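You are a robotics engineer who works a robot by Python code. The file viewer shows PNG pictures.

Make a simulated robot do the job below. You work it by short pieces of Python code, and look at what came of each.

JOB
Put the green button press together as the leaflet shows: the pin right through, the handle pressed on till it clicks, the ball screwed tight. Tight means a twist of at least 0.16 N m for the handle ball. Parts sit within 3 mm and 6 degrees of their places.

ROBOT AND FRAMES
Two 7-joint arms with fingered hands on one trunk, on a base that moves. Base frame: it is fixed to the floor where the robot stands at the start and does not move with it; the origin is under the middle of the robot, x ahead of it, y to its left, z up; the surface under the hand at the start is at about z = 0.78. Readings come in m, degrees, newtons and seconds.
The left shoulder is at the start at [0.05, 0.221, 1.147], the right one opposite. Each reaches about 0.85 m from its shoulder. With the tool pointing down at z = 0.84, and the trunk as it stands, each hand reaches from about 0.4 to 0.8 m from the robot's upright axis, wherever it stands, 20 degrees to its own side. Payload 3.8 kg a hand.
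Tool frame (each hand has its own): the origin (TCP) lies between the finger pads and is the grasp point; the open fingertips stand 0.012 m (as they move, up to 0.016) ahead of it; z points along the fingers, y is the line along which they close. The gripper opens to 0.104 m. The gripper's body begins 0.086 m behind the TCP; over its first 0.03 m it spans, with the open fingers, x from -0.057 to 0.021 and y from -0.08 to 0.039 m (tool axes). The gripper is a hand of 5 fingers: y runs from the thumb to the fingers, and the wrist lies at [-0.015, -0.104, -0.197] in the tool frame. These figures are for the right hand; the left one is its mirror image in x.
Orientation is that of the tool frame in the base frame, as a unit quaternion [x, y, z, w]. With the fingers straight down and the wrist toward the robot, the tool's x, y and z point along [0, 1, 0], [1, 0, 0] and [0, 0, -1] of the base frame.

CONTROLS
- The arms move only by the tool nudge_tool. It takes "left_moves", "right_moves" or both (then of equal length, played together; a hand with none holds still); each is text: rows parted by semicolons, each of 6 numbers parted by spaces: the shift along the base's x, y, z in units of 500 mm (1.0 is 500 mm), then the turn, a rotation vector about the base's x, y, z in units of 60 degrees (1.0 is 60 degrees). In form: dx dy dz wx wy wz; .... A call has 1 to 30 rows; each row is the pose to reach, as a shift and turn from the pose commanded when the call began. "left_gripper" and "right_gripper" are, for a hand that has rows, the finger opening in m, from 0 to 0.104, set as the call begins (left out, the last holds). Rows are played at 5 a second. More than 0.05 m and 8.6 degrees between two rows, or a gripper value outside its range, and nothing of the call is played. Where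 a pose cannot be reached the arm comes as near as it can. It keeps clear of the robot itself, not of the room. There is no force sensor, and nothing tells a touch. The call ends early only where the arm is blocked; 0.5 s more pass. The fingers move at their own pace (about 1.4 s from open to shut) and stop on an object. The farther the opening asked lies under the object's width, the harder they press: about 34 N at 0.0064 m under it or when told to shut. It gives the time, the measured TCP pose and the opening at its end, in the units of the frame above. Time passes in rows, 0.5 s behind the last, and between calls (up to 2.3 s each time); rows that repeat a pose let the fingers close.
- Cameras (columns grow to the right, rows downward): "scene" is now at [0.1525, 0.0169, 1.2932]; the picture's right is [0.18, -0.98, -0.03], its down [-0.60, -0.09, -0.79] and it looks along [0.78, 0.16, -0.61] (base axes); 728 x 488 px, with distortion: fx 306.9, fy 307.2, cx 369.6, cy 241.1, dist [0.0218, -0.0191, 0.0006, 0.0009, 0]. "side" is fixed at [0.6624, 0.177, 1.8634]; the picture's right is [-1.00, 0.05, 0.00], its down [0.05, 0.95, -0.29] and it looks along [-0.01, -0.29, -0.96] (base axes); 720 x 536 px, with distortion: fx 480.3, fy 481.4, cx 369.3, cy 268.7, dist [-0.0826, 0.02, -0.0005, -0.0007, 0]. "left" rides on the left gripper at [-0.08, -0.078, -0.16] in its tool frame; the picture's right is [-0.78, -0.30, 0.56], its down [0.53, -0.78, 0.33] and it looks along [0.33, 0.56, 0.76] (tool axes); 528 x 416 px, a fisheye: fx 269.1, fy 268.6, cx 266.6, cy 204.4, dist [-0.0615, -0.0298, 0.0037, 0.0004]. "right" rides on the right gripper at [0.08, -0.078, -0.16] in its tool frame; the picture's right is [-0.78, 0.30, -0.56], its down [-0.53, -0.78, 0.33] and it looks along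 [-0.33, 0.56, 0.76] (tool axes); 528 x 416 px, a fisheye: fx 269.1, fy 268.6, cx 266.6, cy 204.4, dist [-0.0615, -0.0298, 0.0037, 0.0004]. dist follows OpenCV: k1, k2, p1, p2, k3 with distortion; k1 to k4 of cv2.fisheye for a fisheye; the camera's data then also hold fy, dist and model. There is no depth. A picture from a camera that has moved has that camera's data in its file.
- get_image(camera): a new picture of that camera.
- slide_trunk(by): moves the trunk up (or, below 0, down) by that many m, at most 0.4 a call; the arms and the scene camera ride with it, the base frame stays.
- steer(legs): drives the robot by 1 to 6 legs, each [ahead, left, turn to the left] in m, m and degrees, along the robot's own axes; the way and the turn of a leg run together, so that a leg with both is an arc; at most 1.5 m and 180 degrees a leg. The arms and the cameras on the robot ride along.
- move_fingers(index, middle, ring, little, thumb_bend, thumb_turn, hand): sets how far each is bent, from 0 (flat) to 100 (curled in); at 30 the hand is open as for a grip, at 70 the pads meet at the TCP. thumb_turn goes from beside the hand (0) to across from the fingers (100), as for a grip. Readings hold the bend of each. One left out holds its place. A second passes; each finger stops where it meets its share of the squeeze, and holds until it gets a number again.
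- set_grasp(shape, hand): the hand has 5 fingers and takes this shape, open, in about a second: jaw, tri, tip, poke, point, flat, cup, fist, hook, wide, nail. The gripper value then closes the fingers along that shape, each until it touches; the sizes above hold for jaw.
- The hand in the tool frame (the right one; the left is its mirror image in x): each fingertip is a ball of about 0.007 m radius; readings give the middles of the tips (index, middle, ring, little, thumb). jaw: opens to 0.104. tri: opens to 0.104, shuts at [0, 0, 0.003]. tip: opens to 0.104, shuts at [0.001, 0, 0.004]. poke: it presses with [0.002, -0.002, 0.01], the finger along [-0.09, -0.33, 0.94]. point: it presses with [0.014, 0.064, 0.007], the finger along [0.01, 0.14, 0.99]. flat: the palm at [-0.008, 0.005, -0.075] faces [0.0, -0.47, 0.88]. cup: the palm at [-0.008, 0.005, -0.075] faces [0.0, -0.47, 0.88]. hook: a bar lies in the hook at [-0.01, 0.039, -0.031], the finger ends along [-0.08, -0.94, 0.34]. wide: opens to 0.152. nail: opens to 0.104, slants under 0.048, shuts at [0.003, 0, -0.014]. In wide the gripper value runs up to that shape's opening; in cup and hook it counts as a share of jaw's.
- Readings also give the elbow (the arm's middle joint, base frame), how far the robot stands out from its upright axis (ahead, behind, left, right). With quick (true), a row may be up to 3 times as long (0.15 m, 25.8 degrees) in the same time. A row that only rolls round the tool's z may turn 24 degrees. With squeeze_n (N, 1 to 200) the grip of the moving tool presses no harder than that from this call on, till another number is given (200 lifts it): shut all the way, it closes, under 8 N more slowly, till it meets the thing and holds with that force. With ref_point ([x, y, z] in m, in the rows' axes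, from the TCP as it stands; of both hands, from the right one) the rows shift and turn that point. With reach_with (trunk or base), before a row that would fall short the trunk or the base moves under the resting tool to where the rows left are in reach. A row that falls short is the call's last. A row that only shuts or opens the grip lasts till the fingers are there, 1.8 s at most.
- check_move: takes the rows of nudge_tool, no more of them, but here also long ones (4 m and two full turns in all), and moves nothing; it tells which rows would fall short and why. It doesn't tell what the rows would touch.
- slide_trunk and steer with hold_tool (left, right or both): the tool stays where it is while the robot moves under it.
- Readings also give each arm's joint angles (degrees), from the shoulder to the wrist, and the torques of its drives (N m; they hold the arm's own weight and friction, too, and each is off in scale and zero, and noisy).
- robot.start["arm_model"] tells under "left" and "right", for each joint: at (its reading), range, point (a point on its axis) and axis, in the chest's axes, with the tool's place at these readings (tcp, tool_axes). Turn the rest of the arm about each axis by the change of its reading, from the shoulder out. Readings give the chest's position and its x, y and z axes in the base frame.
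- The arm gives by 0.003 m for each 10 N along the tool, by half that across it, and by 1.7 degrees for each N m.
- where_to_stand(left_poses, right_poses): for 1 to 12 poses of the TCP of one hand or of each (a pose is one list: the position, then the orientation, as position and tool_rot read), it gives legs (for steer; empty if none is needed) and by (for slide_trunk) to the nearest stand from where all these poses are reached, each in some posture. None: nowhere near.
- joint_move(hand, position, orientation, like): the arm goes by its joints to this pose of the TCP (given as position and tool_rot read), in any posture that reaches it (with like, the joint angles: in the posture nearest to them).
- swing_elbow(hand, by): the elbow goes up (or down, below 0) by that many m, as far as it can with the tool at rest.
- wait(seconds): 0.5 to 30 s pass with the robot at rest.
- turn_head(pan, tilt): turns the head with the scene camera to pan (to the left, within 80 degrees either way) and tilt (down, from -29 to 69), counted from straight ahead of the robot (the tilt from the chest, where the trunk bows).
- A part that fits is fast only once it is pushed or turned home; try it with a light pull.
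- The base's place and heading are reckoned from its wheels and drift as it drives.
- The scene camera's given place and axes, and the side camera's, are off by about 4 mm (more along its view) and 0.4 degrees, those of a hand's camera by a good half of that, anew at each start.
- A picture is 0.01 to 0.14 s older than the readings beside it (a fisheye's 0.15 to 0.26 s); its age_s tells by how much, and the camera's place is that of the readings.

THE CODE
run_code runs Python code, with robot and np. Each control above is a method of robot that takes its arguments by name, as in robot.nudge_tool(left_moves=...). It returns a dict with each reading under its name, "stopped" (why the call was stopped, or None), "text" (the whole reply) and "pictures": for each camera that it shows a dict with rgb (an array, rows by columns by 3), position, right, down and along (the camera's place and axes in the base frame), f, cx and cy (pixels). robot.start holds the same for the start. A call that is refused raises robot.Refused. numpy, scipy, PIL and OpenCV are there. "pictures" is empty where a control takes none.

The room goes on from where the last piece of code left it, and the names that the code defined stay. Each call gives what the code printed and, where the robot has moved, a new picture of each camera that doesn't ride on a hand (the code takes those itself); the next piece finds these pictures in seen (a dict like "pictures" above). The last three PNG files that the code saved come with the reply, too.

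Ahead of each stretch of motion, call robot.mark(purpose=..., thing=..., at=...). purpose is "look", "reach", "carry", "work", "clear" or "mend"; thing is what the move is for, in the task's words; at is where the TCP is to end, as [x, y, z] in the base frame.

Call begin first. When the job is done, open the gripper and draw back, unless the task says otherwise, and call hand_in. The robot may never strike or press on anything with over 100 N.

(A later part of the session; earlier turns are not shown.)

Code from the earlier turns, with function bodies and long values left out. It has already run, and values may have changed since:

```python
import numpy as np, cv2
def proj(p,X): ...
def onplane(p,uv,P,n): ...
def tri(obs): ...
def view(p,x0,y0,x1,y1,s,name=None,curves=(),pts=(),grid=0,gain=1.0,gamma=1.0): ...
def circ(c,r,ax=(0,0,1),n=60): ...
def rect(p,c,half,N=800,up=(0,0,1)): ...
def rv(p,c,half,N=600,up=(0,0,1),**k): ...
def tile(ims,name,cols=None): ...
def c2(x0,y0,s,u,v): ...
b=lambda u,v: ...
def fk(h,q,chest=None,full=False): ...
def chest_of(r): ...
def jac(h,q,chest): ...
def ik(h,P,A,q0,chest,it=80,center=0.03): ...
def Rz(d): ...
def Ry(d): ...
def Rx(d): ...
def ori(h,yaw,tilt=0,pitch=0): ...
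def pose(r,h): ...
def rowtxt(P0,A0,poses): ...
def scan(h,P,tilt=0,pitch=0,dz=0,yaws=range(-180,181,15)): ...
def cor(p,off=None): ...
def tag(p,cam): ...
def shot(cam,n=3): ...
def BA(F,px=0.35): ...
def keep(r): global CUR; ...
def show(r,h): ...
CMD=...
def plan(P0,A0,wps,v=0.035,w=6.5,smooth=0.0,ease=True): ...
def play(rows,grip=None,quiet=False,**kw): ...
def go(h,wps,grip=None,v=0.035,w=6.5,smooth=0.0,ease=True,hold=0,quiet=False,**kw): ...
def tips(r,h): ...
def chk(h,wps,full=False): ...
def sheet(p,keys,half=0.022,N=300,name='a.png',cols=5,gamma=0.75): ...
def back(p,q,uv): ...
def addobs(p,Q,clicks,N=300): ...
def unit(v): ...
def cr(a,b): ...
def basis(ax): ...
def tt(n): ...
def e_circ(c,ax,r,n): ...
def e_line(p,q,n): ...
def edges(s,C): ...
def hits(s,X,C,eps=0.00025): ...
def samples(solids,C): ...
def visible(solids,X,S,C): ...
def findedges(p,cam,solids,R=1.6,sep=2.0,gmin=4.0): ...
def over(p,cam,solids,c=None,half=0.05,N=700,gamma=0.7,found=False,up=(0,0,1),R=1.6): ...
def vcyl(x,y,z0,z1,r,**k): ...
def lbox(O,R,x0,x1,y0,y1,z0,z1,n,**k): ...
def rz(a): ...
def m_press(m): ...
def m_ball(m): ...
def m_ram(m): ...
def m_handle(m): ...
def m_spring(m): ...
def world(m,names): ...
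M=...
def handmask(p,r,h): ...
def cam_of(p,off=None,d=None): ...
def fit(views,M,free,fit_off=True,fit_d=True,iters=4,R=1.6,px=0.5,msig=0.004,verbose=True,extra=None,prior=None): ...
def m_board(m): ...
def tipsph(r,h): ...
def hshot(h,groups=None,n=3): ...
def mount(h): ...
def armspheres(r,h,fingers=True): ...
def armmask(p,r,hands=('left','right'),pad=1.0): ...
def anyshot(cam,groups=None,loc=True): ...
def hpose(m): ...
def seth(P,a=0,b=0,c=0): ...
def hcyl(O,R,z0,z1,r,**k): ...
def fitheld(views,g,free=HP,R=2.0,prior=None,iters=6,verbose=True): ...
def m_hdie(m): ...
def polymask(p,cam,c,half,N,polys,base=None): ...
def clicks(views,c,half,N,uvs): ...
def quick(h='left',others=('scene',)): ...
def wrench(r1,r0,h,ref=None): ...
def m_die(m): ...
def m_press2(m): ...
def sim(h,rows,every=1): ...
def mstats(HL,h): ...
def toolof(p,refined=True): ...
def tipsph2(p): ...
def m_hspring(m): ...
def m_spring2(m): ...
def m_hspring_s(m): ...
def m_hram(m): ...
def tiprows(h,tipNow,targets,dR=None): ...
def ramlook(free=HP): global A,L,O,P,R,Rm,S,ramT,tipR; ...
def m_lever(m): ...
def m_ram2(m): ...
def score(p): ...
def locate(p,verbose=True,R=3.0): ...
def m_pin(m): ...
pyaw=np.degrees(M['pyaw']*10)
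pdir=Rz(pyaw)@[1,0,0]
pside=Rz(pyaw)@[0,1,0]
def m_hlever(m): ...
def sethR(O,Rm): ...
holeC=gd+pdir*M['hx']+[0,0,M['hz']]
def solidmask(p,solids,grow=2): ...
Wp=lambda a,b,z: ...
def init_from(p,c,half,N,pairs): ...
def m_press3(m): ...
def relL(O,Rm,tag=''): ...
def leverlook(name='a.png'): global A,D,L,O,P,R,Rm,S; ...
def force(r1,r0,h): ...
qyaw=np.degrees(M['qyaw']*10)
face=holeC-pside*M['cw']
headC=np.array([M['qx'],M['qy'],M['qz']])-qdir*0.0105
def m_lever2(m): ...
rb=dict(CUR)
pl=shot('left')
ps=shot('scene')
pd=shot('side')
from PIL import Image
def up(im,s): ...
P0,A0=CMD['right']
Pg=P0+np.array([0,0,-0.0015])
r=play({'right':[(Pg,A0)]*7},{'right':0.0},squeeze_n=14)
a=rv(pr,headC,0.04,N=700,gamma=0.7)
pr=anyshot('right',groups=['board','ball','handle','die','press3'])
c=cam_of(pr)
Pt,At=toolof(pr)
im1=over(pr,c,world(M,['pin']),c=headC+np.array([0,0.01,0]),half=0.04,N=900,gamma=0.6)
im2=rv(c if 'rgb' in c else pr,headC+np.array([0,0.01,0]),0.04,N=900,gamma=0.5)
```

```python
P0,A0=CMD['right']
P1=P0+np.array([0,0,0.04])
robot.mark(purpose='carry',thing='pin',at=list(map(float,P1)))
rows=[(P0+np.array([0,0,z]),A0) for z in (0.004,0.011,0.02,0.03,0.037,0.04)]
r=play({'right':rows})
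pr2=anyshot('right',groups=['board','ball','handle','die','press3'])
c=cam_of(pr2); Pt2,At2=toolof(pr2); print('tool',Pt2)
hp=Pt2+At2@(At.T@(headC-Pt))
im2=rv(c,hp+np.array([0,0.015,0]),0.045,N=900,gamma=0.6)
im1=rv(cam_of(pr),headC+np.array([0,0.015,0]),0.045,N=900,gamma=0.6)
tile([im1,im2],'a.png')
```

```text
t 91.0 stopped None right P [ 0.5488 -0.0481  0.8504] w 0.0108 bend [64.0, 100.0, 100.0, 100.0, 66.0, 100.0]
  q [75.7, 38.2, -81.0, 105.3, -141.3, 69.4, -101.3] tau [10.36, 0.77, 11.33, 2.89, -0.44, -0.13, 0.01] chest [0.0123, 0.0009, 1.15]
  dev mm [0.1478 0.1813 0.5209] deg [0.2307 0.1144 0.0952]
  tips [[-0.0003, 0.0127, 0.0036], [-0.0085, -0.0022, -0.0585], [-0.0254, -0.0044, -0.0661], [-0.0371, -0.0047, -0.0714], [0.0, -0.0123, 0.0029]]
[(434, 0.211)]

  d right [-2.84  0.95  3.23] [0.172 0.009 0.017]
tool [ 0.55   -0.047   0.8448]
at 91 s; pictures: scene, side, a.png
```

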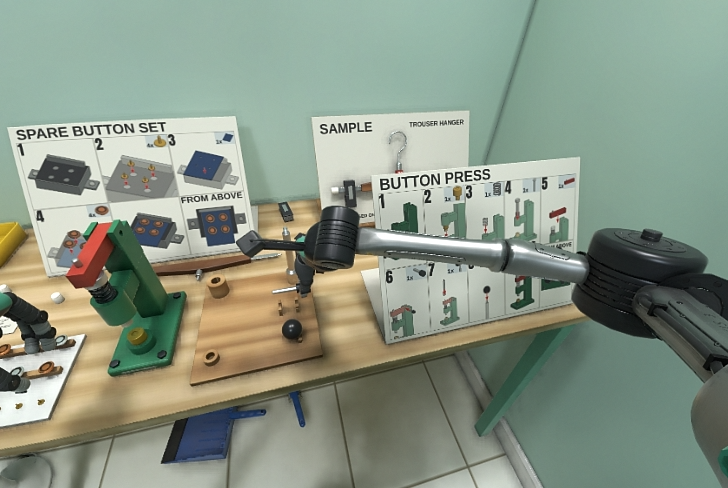

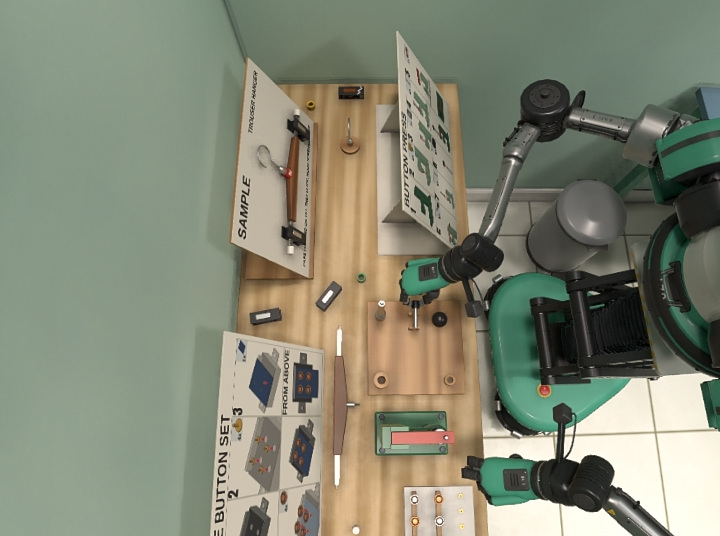

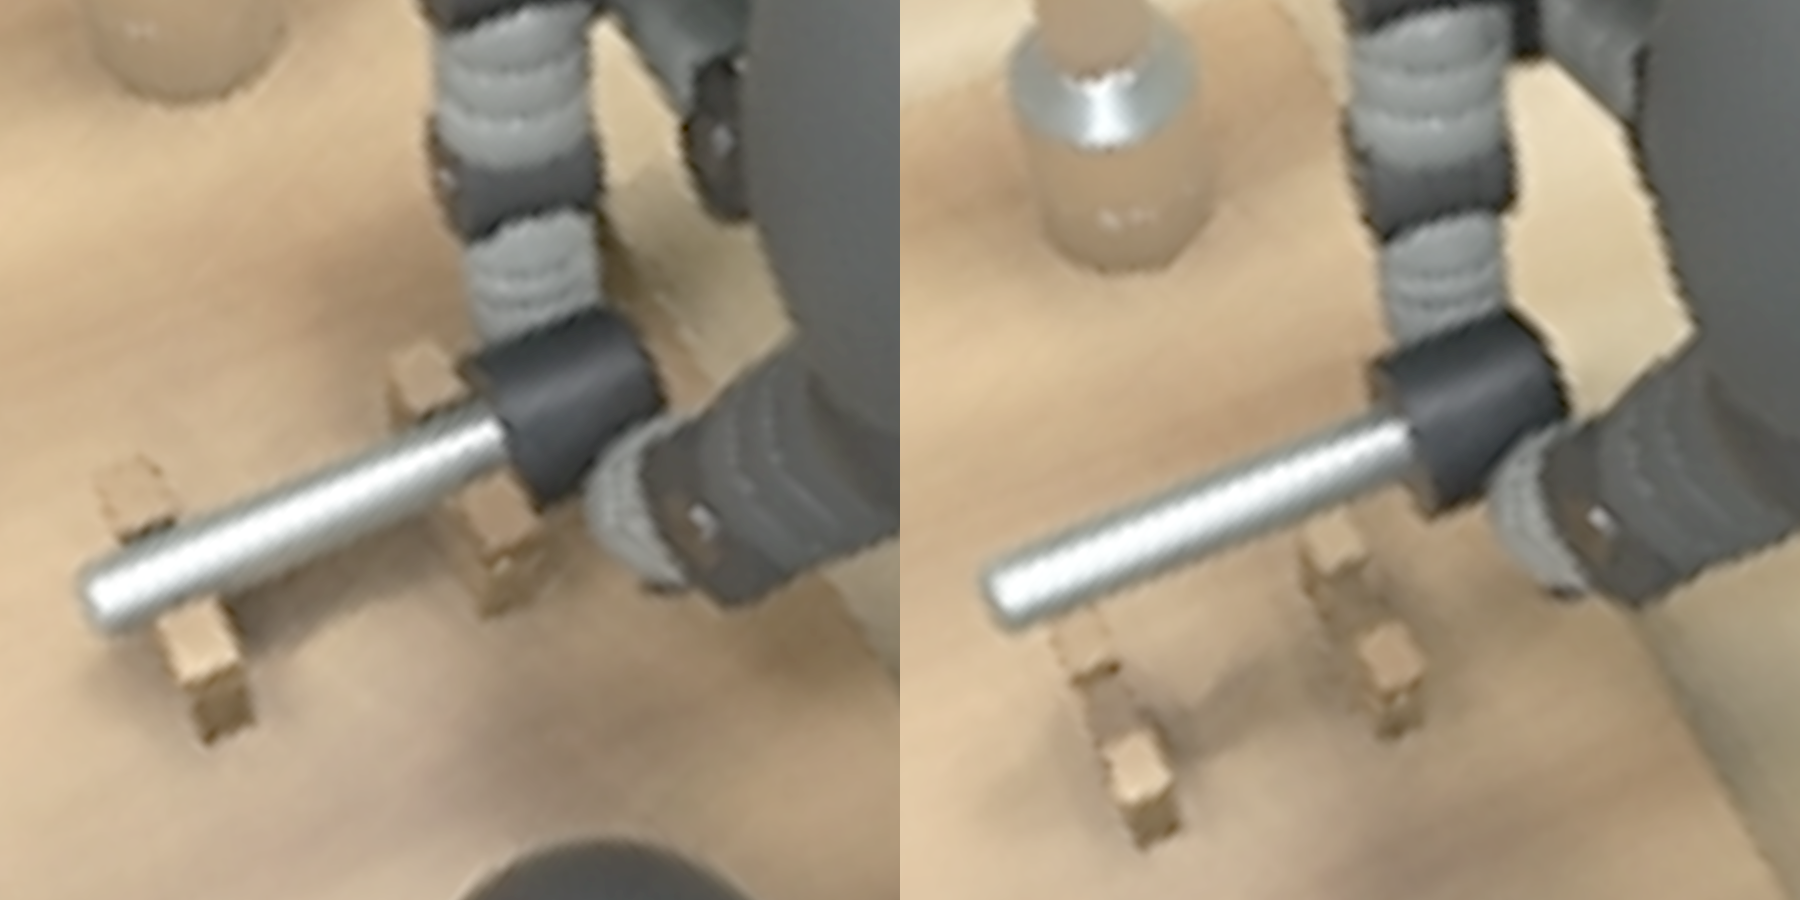

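```python
qyaw_=M['qyaw']*10; pyaw_=M['pyaw']*10
print(np.degrees(qyaw_),np.degrees(pyaw_), qyaw, pyaw if 'pyaw' in globals() else None)
qax=np.array([-np.sin(qyaw_),np.cos(qyaw_),0]); qJ=np.array([M['qx'],M['qy'],M['qz']])
Jt=At.T@(qJ-Pt); axt=At.T@qax; tipt=Jt+0.0435*axt
print('junction in tool',Jt*1000,'axis',axt,'tip',tipt*1000)
Ap2=ori('right',np.degrees(pyaw_),10)
offR=Pt2-CMD['right'][0]; print('off',offR)
Ppre=face-0.014*pside-Ap2@tipt-offR
print(Ppre)
P0,A0=CMD['right']
wps=[(P0+np.array([0.0,0.01,0.05]),A0),(np.array([0.57,0.05,0.965]),Ap2),(Ppre-0.025*pside,Ap2),(Ppre,Ap2)]
rows=plan(P0,A0,wps,v=0.03,smooth=1.0)
print(len(rows))
chk('right',wps)
sim('right',rows,2)
print([ (j['range']) for j in robot.start['arm_model']['right']['joints']] if 'joints' in robot.start['arm_model']['right'] else robot.start['arm_model']['right'])
```

```text
-3.3386320317735674 -2.4330905708521287 -3.3386320317735674 -2.4330905708521287
junction in tool [11.9923  2.6371  4.8845] axis [0.9856 0.0022 0.1693] tip [54.8645  2.7343 12.2478]
off [ 0.0014  0.0013 -0.0051]
[0.6051 0.1344 0.9818]
11
every row is in reach
[ 0.5489 -0.0447  0.8629] [  77.   38.  -81.  106. -140.   71. -101.] 0.0 [ 0.285 -0.377  1.059]
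[ 0.5531 -0.021   0.9084] [  82.   34.  -79.  105. -136.   76. -102.] 0.0 [ 0.302 -0.359  1.078]
[0.5631 0.0197 0.9421] [  87.   26.  -79.   99. -133.   79. -102.] 0.0 [ 0.322 -0.322  1.095]
[0.5795 0.0645 0.967 ] [  91.   17.  -79.   89. -130.   79. -103.] 0.0 [ 0.338 -0.277  1.113]
[0.5995 0.1126 0.9793] [  94.    6.  -80.   75. -129.   78. -105.] 0.0 [ 0.345 -0.223  1.128]
[0.6051 0.1344 0.9818] [  95.    1.  -81.   69. -128.   76. -105.] 0.0 [ 0.344 -0.198  1.135]
{'at': [96.33, 46.9, -44.65, 121.23, -105.65, 114.92, -119.51], 'range': [[-66.0, 170.0], [-23.0, 147.0], [-147.0, 147.0], [2.0, 144.0], [-164.0, 164.0], [-115.0, 115.0], [-172.0, 172.0]], 'point': [[0.0397, -0.1521, 0.0002], [0.0397, -0.2211, 0.0002], [0.0992, -0.2851, 0.0068], [0.2508, -0.4201, 0.0448], [0.2763, -0.3484, 0.1229], [0.2801, -0.1724, 0.2598], [0.319, -0.1724, 0.221]], 'axis': [[0.0, -1.0, 0.0], [0.1104, 0.0, -0.9939], [0.6791, -0.7302, 0.0754], [-0.5938, -0.4861, 0.6411], [0.0168, 0.7892, 0.6139], [-0.6143, 0.4925, -0.6164], [0.7083, 0.0001, -0.7059]], 'slides': [False, False, False, False, False, False, False], 'tcp': [0.4112, -0.1574, 0.0792], 'tool_axes': [[-0.0001, 1.0, 0.0001], [0.99, 0.0, 0.1409], [0.1409, 0.0001, -0.99]]}
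at 91 s; pictures: scene, side
```

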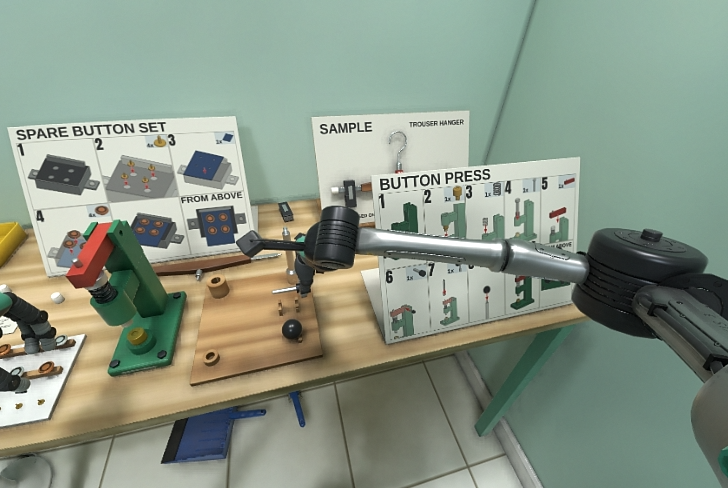

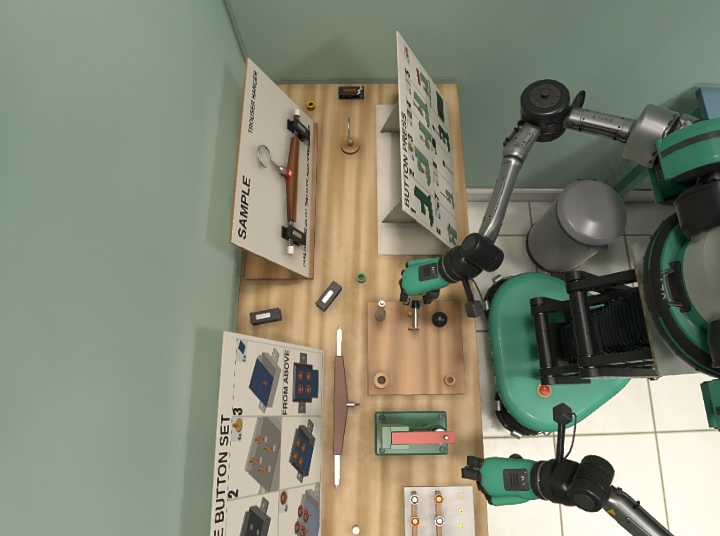

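```python
robot.mark(purpose='carry',thing='pin',at=list(map(float,Ppre)))
r=go('right',wps,v=0.026,smooth=1.0,hold=1)
rpre=r
R40=anyshot('right',groups=['press3','die','board','lever2','ram2']); L40=anyshot('left',groups=['press3','die','board','lever2','ram2'])
S40=anyshot('scene',groups=['press3','die','board','lever2','ram2']); D40=anyshot('side',groups=['press3','die','board','lever2','ram2'])
Pt3,At3=toolof(R40); print('tool',Pt3,'tip est',Pt3+At3@tipt,'face',face)
cc=face-0.02*pside
ims=[over(p,cam_of(p),world(M,['press3','lever2']),c=cc,half=0.055,N=800,gamma=0.7) for p in (R40,L40,S40,D40)]
tile(ims,'a.png',2)
Image.fromarray(np.hstack([up(R40['rgb'],1.8),up(L40['rgb'],1.8)])).save('hands.png')
```

```text
t 93.8 stopped None right P [0.6041 0.1351 0.9813] w 0.0108 bend [64.0, 100.0, 100.0, 100.0, 66.0, 100.0]
  q [92.8, 0.7, -77.3, 69.1, -131.7, 78.4, -106.5] tau [11.56, 0.59, 9.74, 1.98, -0.57, -0.31, 0.01] chest [0.0124, 0.0011, 1.15]
  dev mm [-1.0071  0.7398 -0.5151] deg [-0.1835 -0.0052 -0.2514]
  tips [[-0.0003, 0.0127, 0.0036], [-0.0085, -0.0022, -0.0585], [-0.0254, -0.0044, -0.0661], [-0.0371, -0.0047, -0.0714], [0.0, -0.0123, 0.0029]]
[(445, 0.192)]

  d right [-2.32 -1.06  1.71] [0.141 0.003 0.022]
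[(518, 0.168)]

  d left [-0.64  1.53 -0.31] [ 0.054 -0.14  -0.027]
[(728, 0.168)]

  d scene [-0.18 -0.81 -0.25] [ 0.097 -0.045  0.052]
tool [0.6063 0.1358 0.9772] tip est [0.6116 0.1917 0.9745] face [0.6122 0.2056 0.9742]
at 94 s; pictures: scene, side, a.png, hands.png
```

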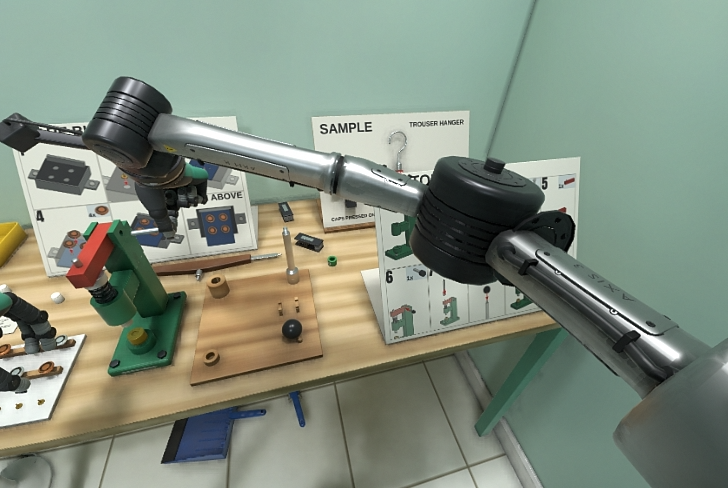

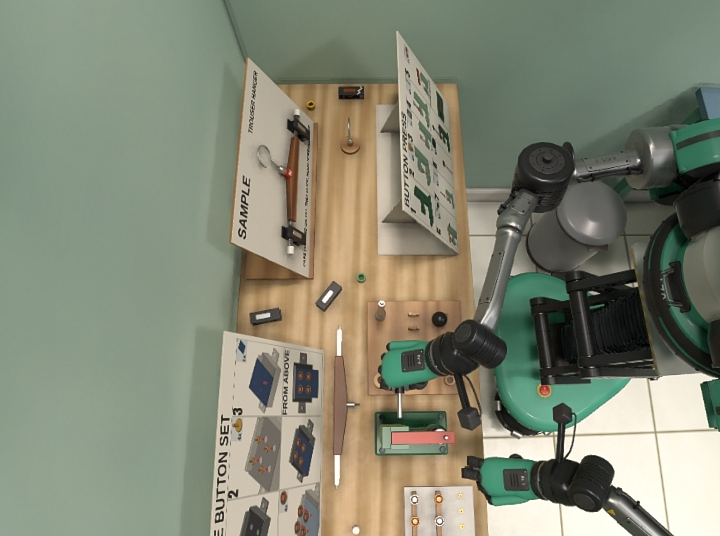

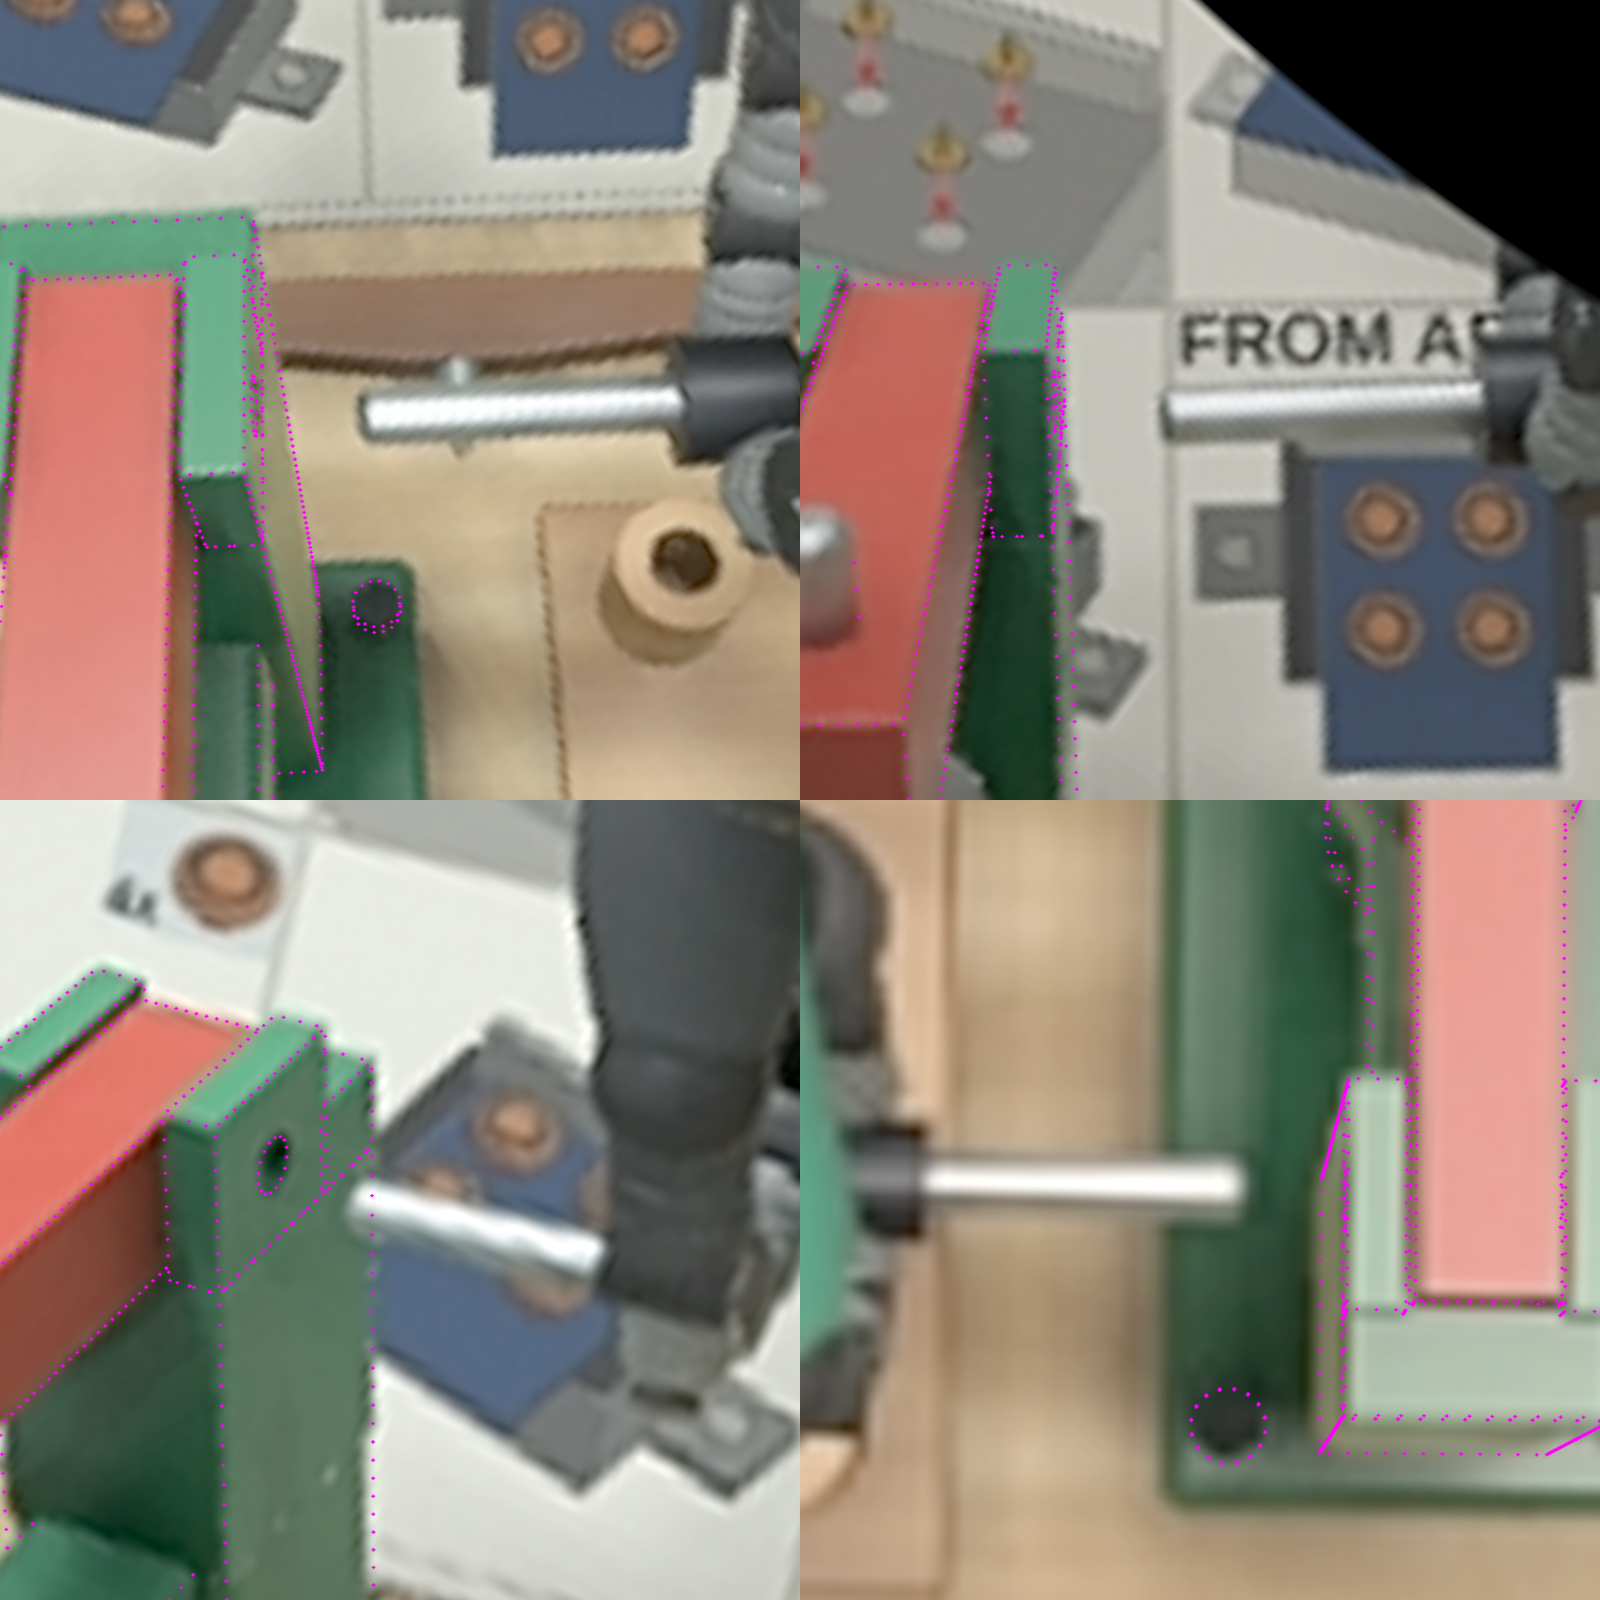

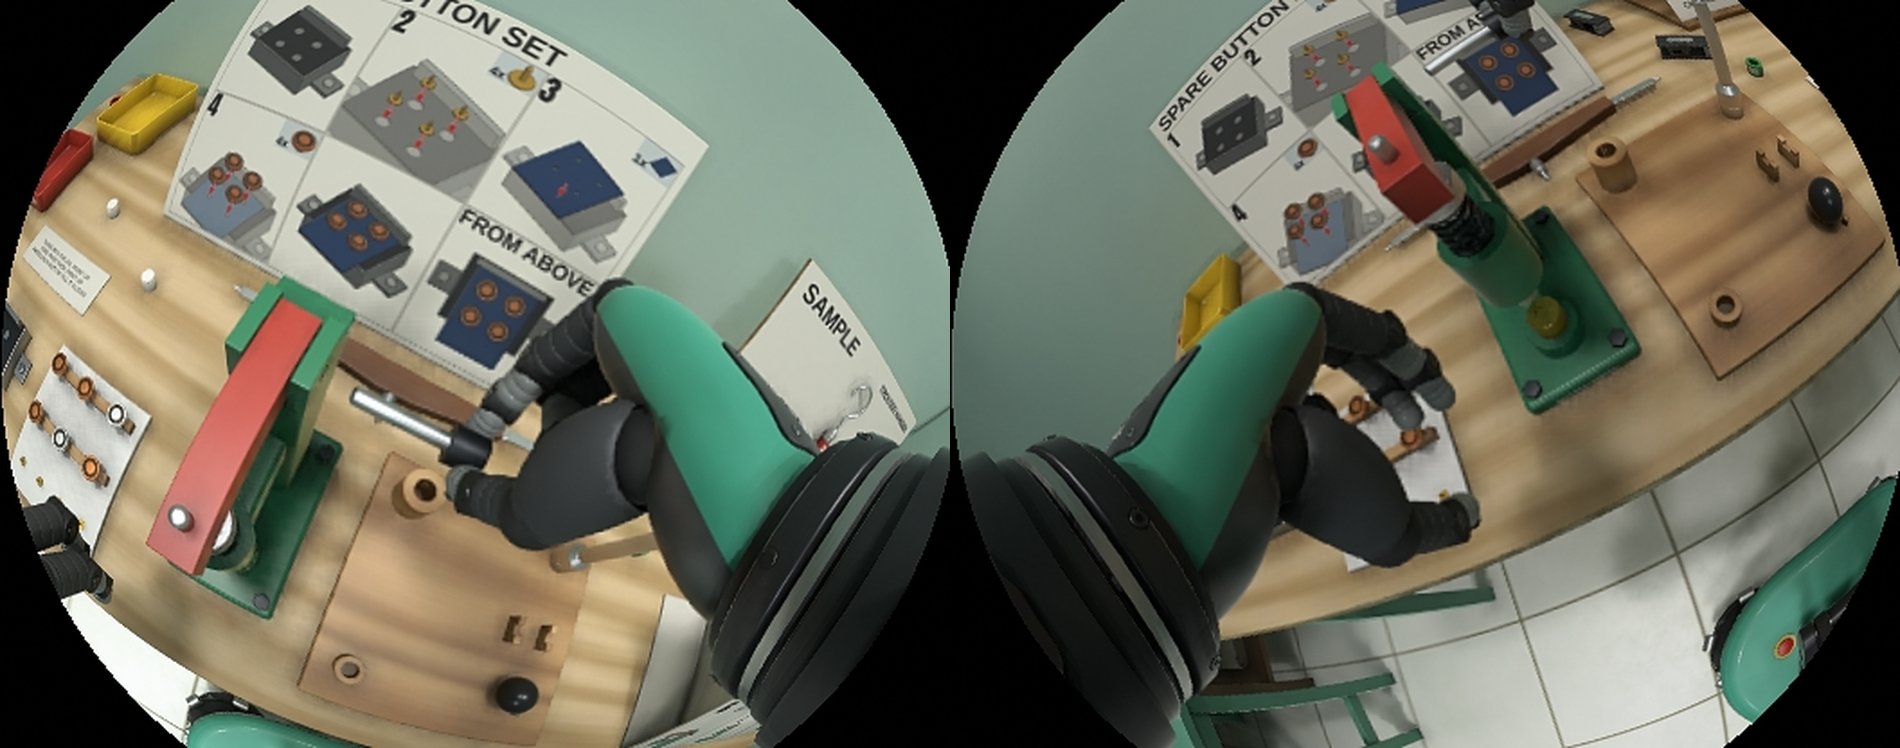

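```python
import cv2
def strip(p,O,ax,s0,s1,w=0.012,res=0.00005):
    c=cam_of(p); C=np.array(c['position'])
    ss=np.arange(s0,s1,res); tt=np.arange(-w,w,res)
    n=np.cross(ax,O-C); n/=np.linalg.norm(n)
    X=O[None,None,:]+ss[None,:,None]*ax+tt[:,None,None]*n
    uv=proj(c,X.reshape(-1,3)).reshape(len(tt),len(ss),2).astype(np.float32)
    im=cv2.remap(np.asarray(p['rgb'],np.float32),uv[...,0],uv[...,1],cv2.INTER_CUBIC)
    return im,ss,tt,n
def stripshow(ps_,O,ax,s0,s1,w=0.012,r=0.004,name='a.png',res=0.00005,gamma=0.8):
    out=[]
    for p in ps_:
        im,ss,tt,n=strip(p,O,ax,s0,s1,w,res)
        im=(np.clip(im/255,0,1)**gamma*255).astype(np.uint8).copy()
        for t in (-r,0,r):
            j=int(round((t+w)/res)); im[j,::8]=(255,0,255); im[j,1::8]=(255,0,255)
        for s in np.arange(np.ceil(s0*200)/200,s1,0.005):
            i=int(round((s-s0)/res))
            if i<im.shape[1]:
                im[:14,i]=(255,255,0); cv2.putText(im,'%d'%round(s*1000),(i+2,28),0,0.5,(255,255,0),1)
        cv2.putText(im,p['cam']+' n=%.2f %.2f %.2f'%tuple(n),(5,im.shape[0]-8),0,0.6,(0,255,255),2)
        out.append(im)
    Image.fromarray(np.vstack(out)).save(name)
stripshow([R40,L40,S40,D40],face,pside,-0.07,0.015,w=0.010)
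```

```text
at 94 s; pictures: a.png
```

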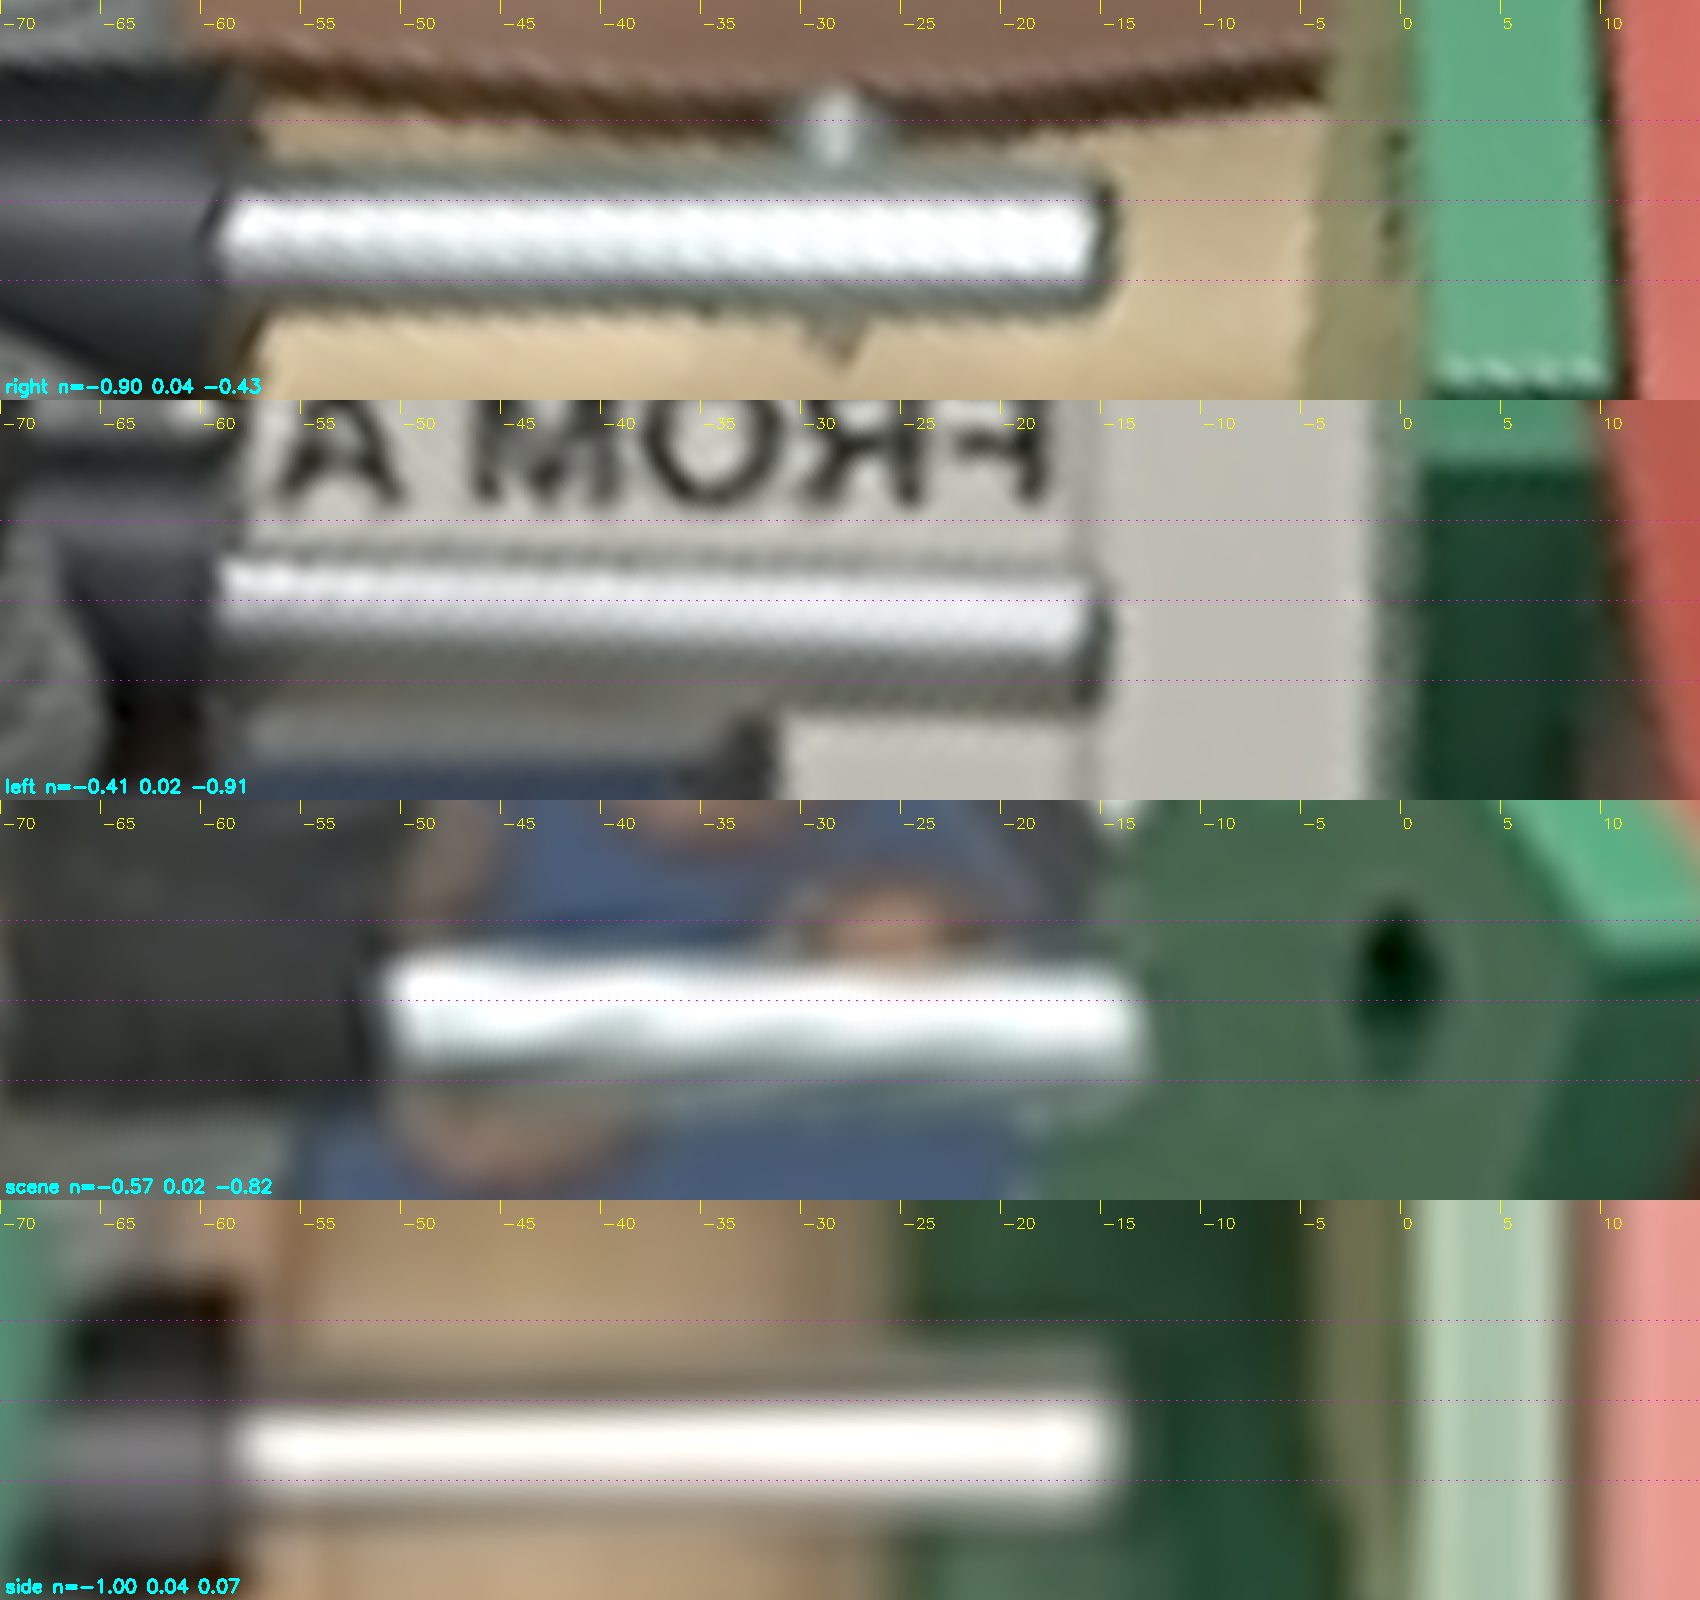

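```python
Z=np.array([0,0,1.0])
tipNow=face-0.0145*pside-0.00163*pdir-0.0014*Z
tgt=face+0.0002*pdir+0.0003*Z
T=[tipNow+(tgt-0.003*pside-tipNow)*f for f in (0.4,0.8,1.0)]
rows=tiprows('right',tipNow,T,dR=1.7*pdir)
for P,A in rows: print(P)
rows=rows+[rows[-1]]
robot.mark(purpose='carry',thing='pin',at=list(map(float,rows[-1][0])))
r=play({'right':rows})
r41=r
G=['press3','die','board','lever2','ram2']
R41=anyshot('right',groups=G); L41=anyshot('left',groups=G); S41=anyshot('scene',groups=G); D41=anyshot('side',groups=G)
stripshow([R41,L41,S41,D41],face,pside,-0.06,0.025,w=0.010)
```

```text
[0.606  0.1387 0.9808]
[0.607  0.1432 0.9815]
[0.6074 0.1455 0.9818]
t 94.9 stopped None right P [0.6071 0.1465 0.9829] w 0.0108 bend [64.0, 100.0, 100.0, 100.0, 66.0, 100.0]
  q [92.8, -0.9, -77.0, 66.7, -131.5, 76.8, -106.4] tau [11.57, 0.49, 9.19, 2.09, -0.55, -0.29, 0.07] chest [0.0124, 0.001, 1.15]
  dev mm [-0.3134  0.97    1.0793] deg [-0.3279 -0.0347 -0.3425]
  tips [[-0.0003, 0.0127, 0.0036], [-0.0085, -0.0022, -0.0585], [-0.0254, -0.0044, -0.0661], [-0.0371, -0.0047, -0.0714], [0.0, -0.0123, 0.0029]]
[(390, 0.167)]

  d right [-2.34 -0.92  2.54] [ 0.071 -0.09  -0.04 ]
[(510, 0.18)]

  d left [-0.88  1.77 -0.24] [ 0.048 -0.128 -0.018]
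[(735, 0.176)]

  d scene [-0.17 -0.77 -0.28] [ 0.096 -0.04   0.052]
at 95 s; pictures: scene, side, a.png
```

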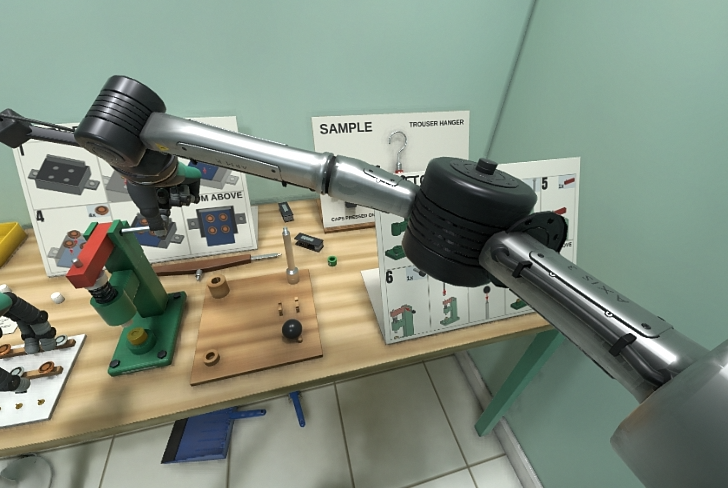

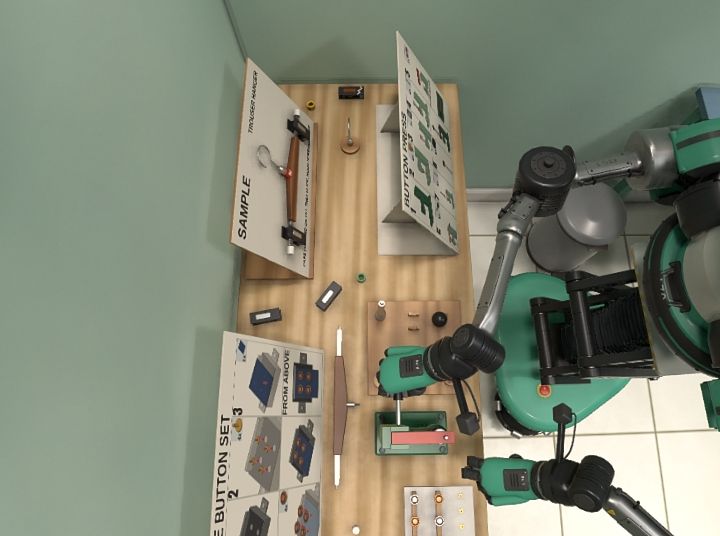

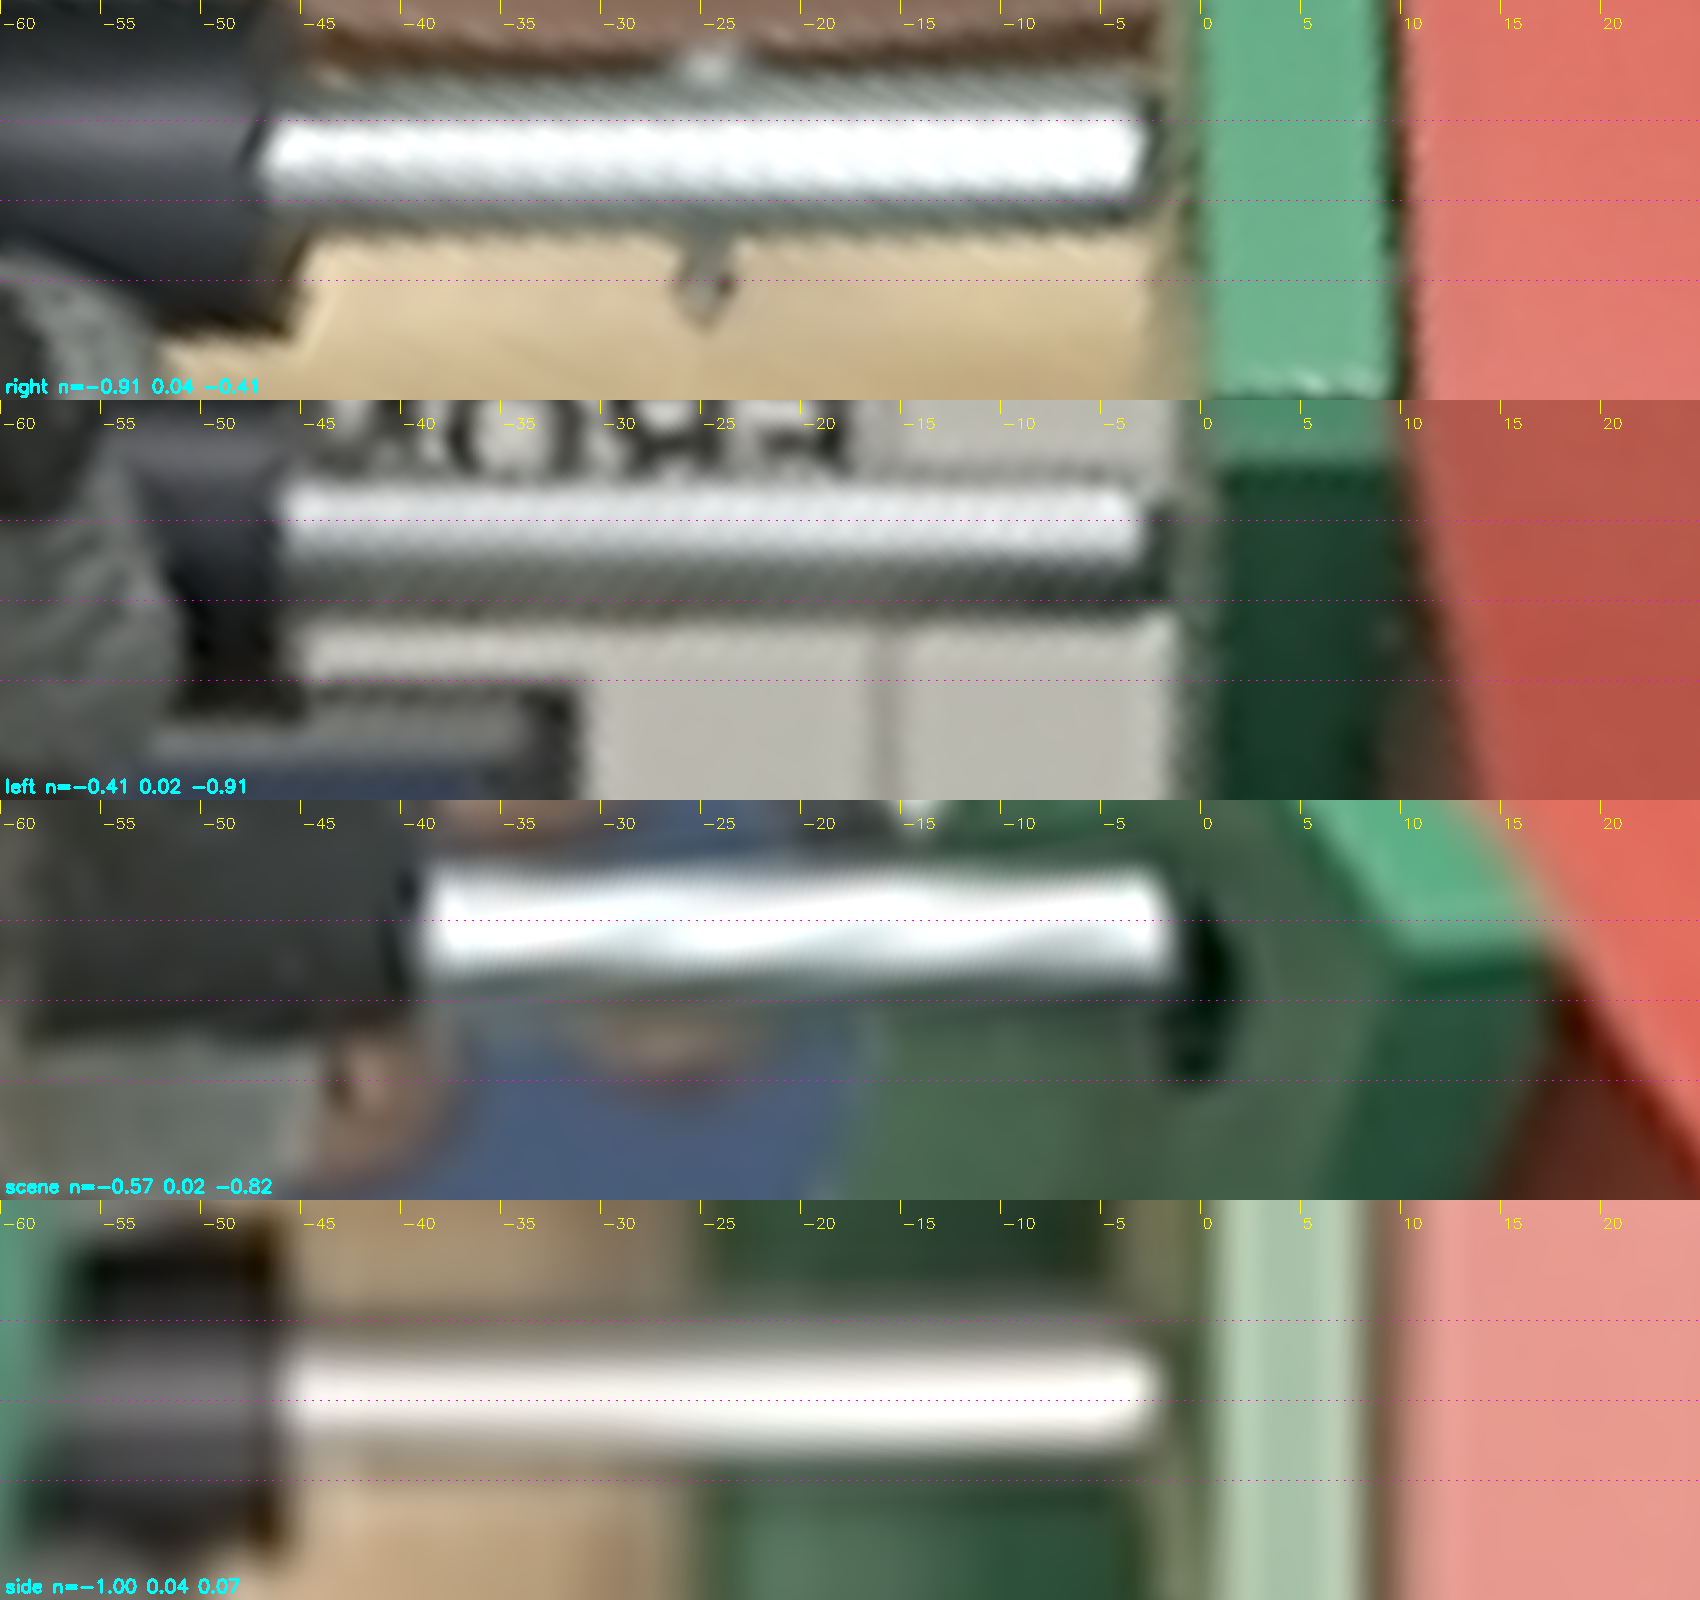

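```python
tipNow=face-0.002*pside+0.0014*pdir+0.0027*Z
d=-0.0011*pdir-0.0022*Z
T=[tipNow+d*f for f in (0.6,1.0)]
rows=tiprows('right',tipNow,T,dR=0.7*Z)
for P,A in rows: print(P)
rows=rows+[rows[-1]]
robot.mark(purpose='carry',thing='pin',at=list(map(float,rows[-1][0])))
r=play({'right':rows})
r42=r
R42=anyshot('right',groups=G); L42=anyshot('left',groups=G); S42=anyshot('scene',groups=G); D42=anyshot('side',groups=G)
stripshow([R42,L42,S42,D42],face,pside,-0.06,0.025,w=0.010)
```

```text
[0.6075 0.1455 0.9805]
[0.607  0.1455 0.9796]
t 95.6 stopped None right P [0.6057 0.1462 0.9809] w 0.0108 bend [64.0, 100.0, 100.0, 100.0, 66.0, 100.0]
  q [92.4, -0.4, -77.1, 67.5, -131.4, 76.3, -107.0] tau [12.38, 0.5, 9.42, 2.6, -0.57, -0.31, 0.06] chest [0.0124, 0.001, 1.15]
  dev mm [-1.3237  0.6934  1.2793] deg [-0.2559 -0.081   0.1767]
  tips [[-0.0003, 0.0127, 0.0036], [-0.0085, -0.0022, -0.0585], [-0.0254, -0.0044, -0.0661], [-0.0371, -0.0047, -0.0714], [0.0, -0.0123, 0.0029]]
[(284, 0.391)]

  d right [ 1.35 -0.16  1.55] [-0.379  0.425 -0.111]
[(518, 0.177)]

  d left [-0.6   1.53 -0.31] [ 0.059 -0.132 -0.009]
[(735, 0.182)]

  d scene [-0.17 -0.79 -0.25] [ 0.104 -0.046  0.042]
at 96 s; pictures: scene, side, a.png
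```

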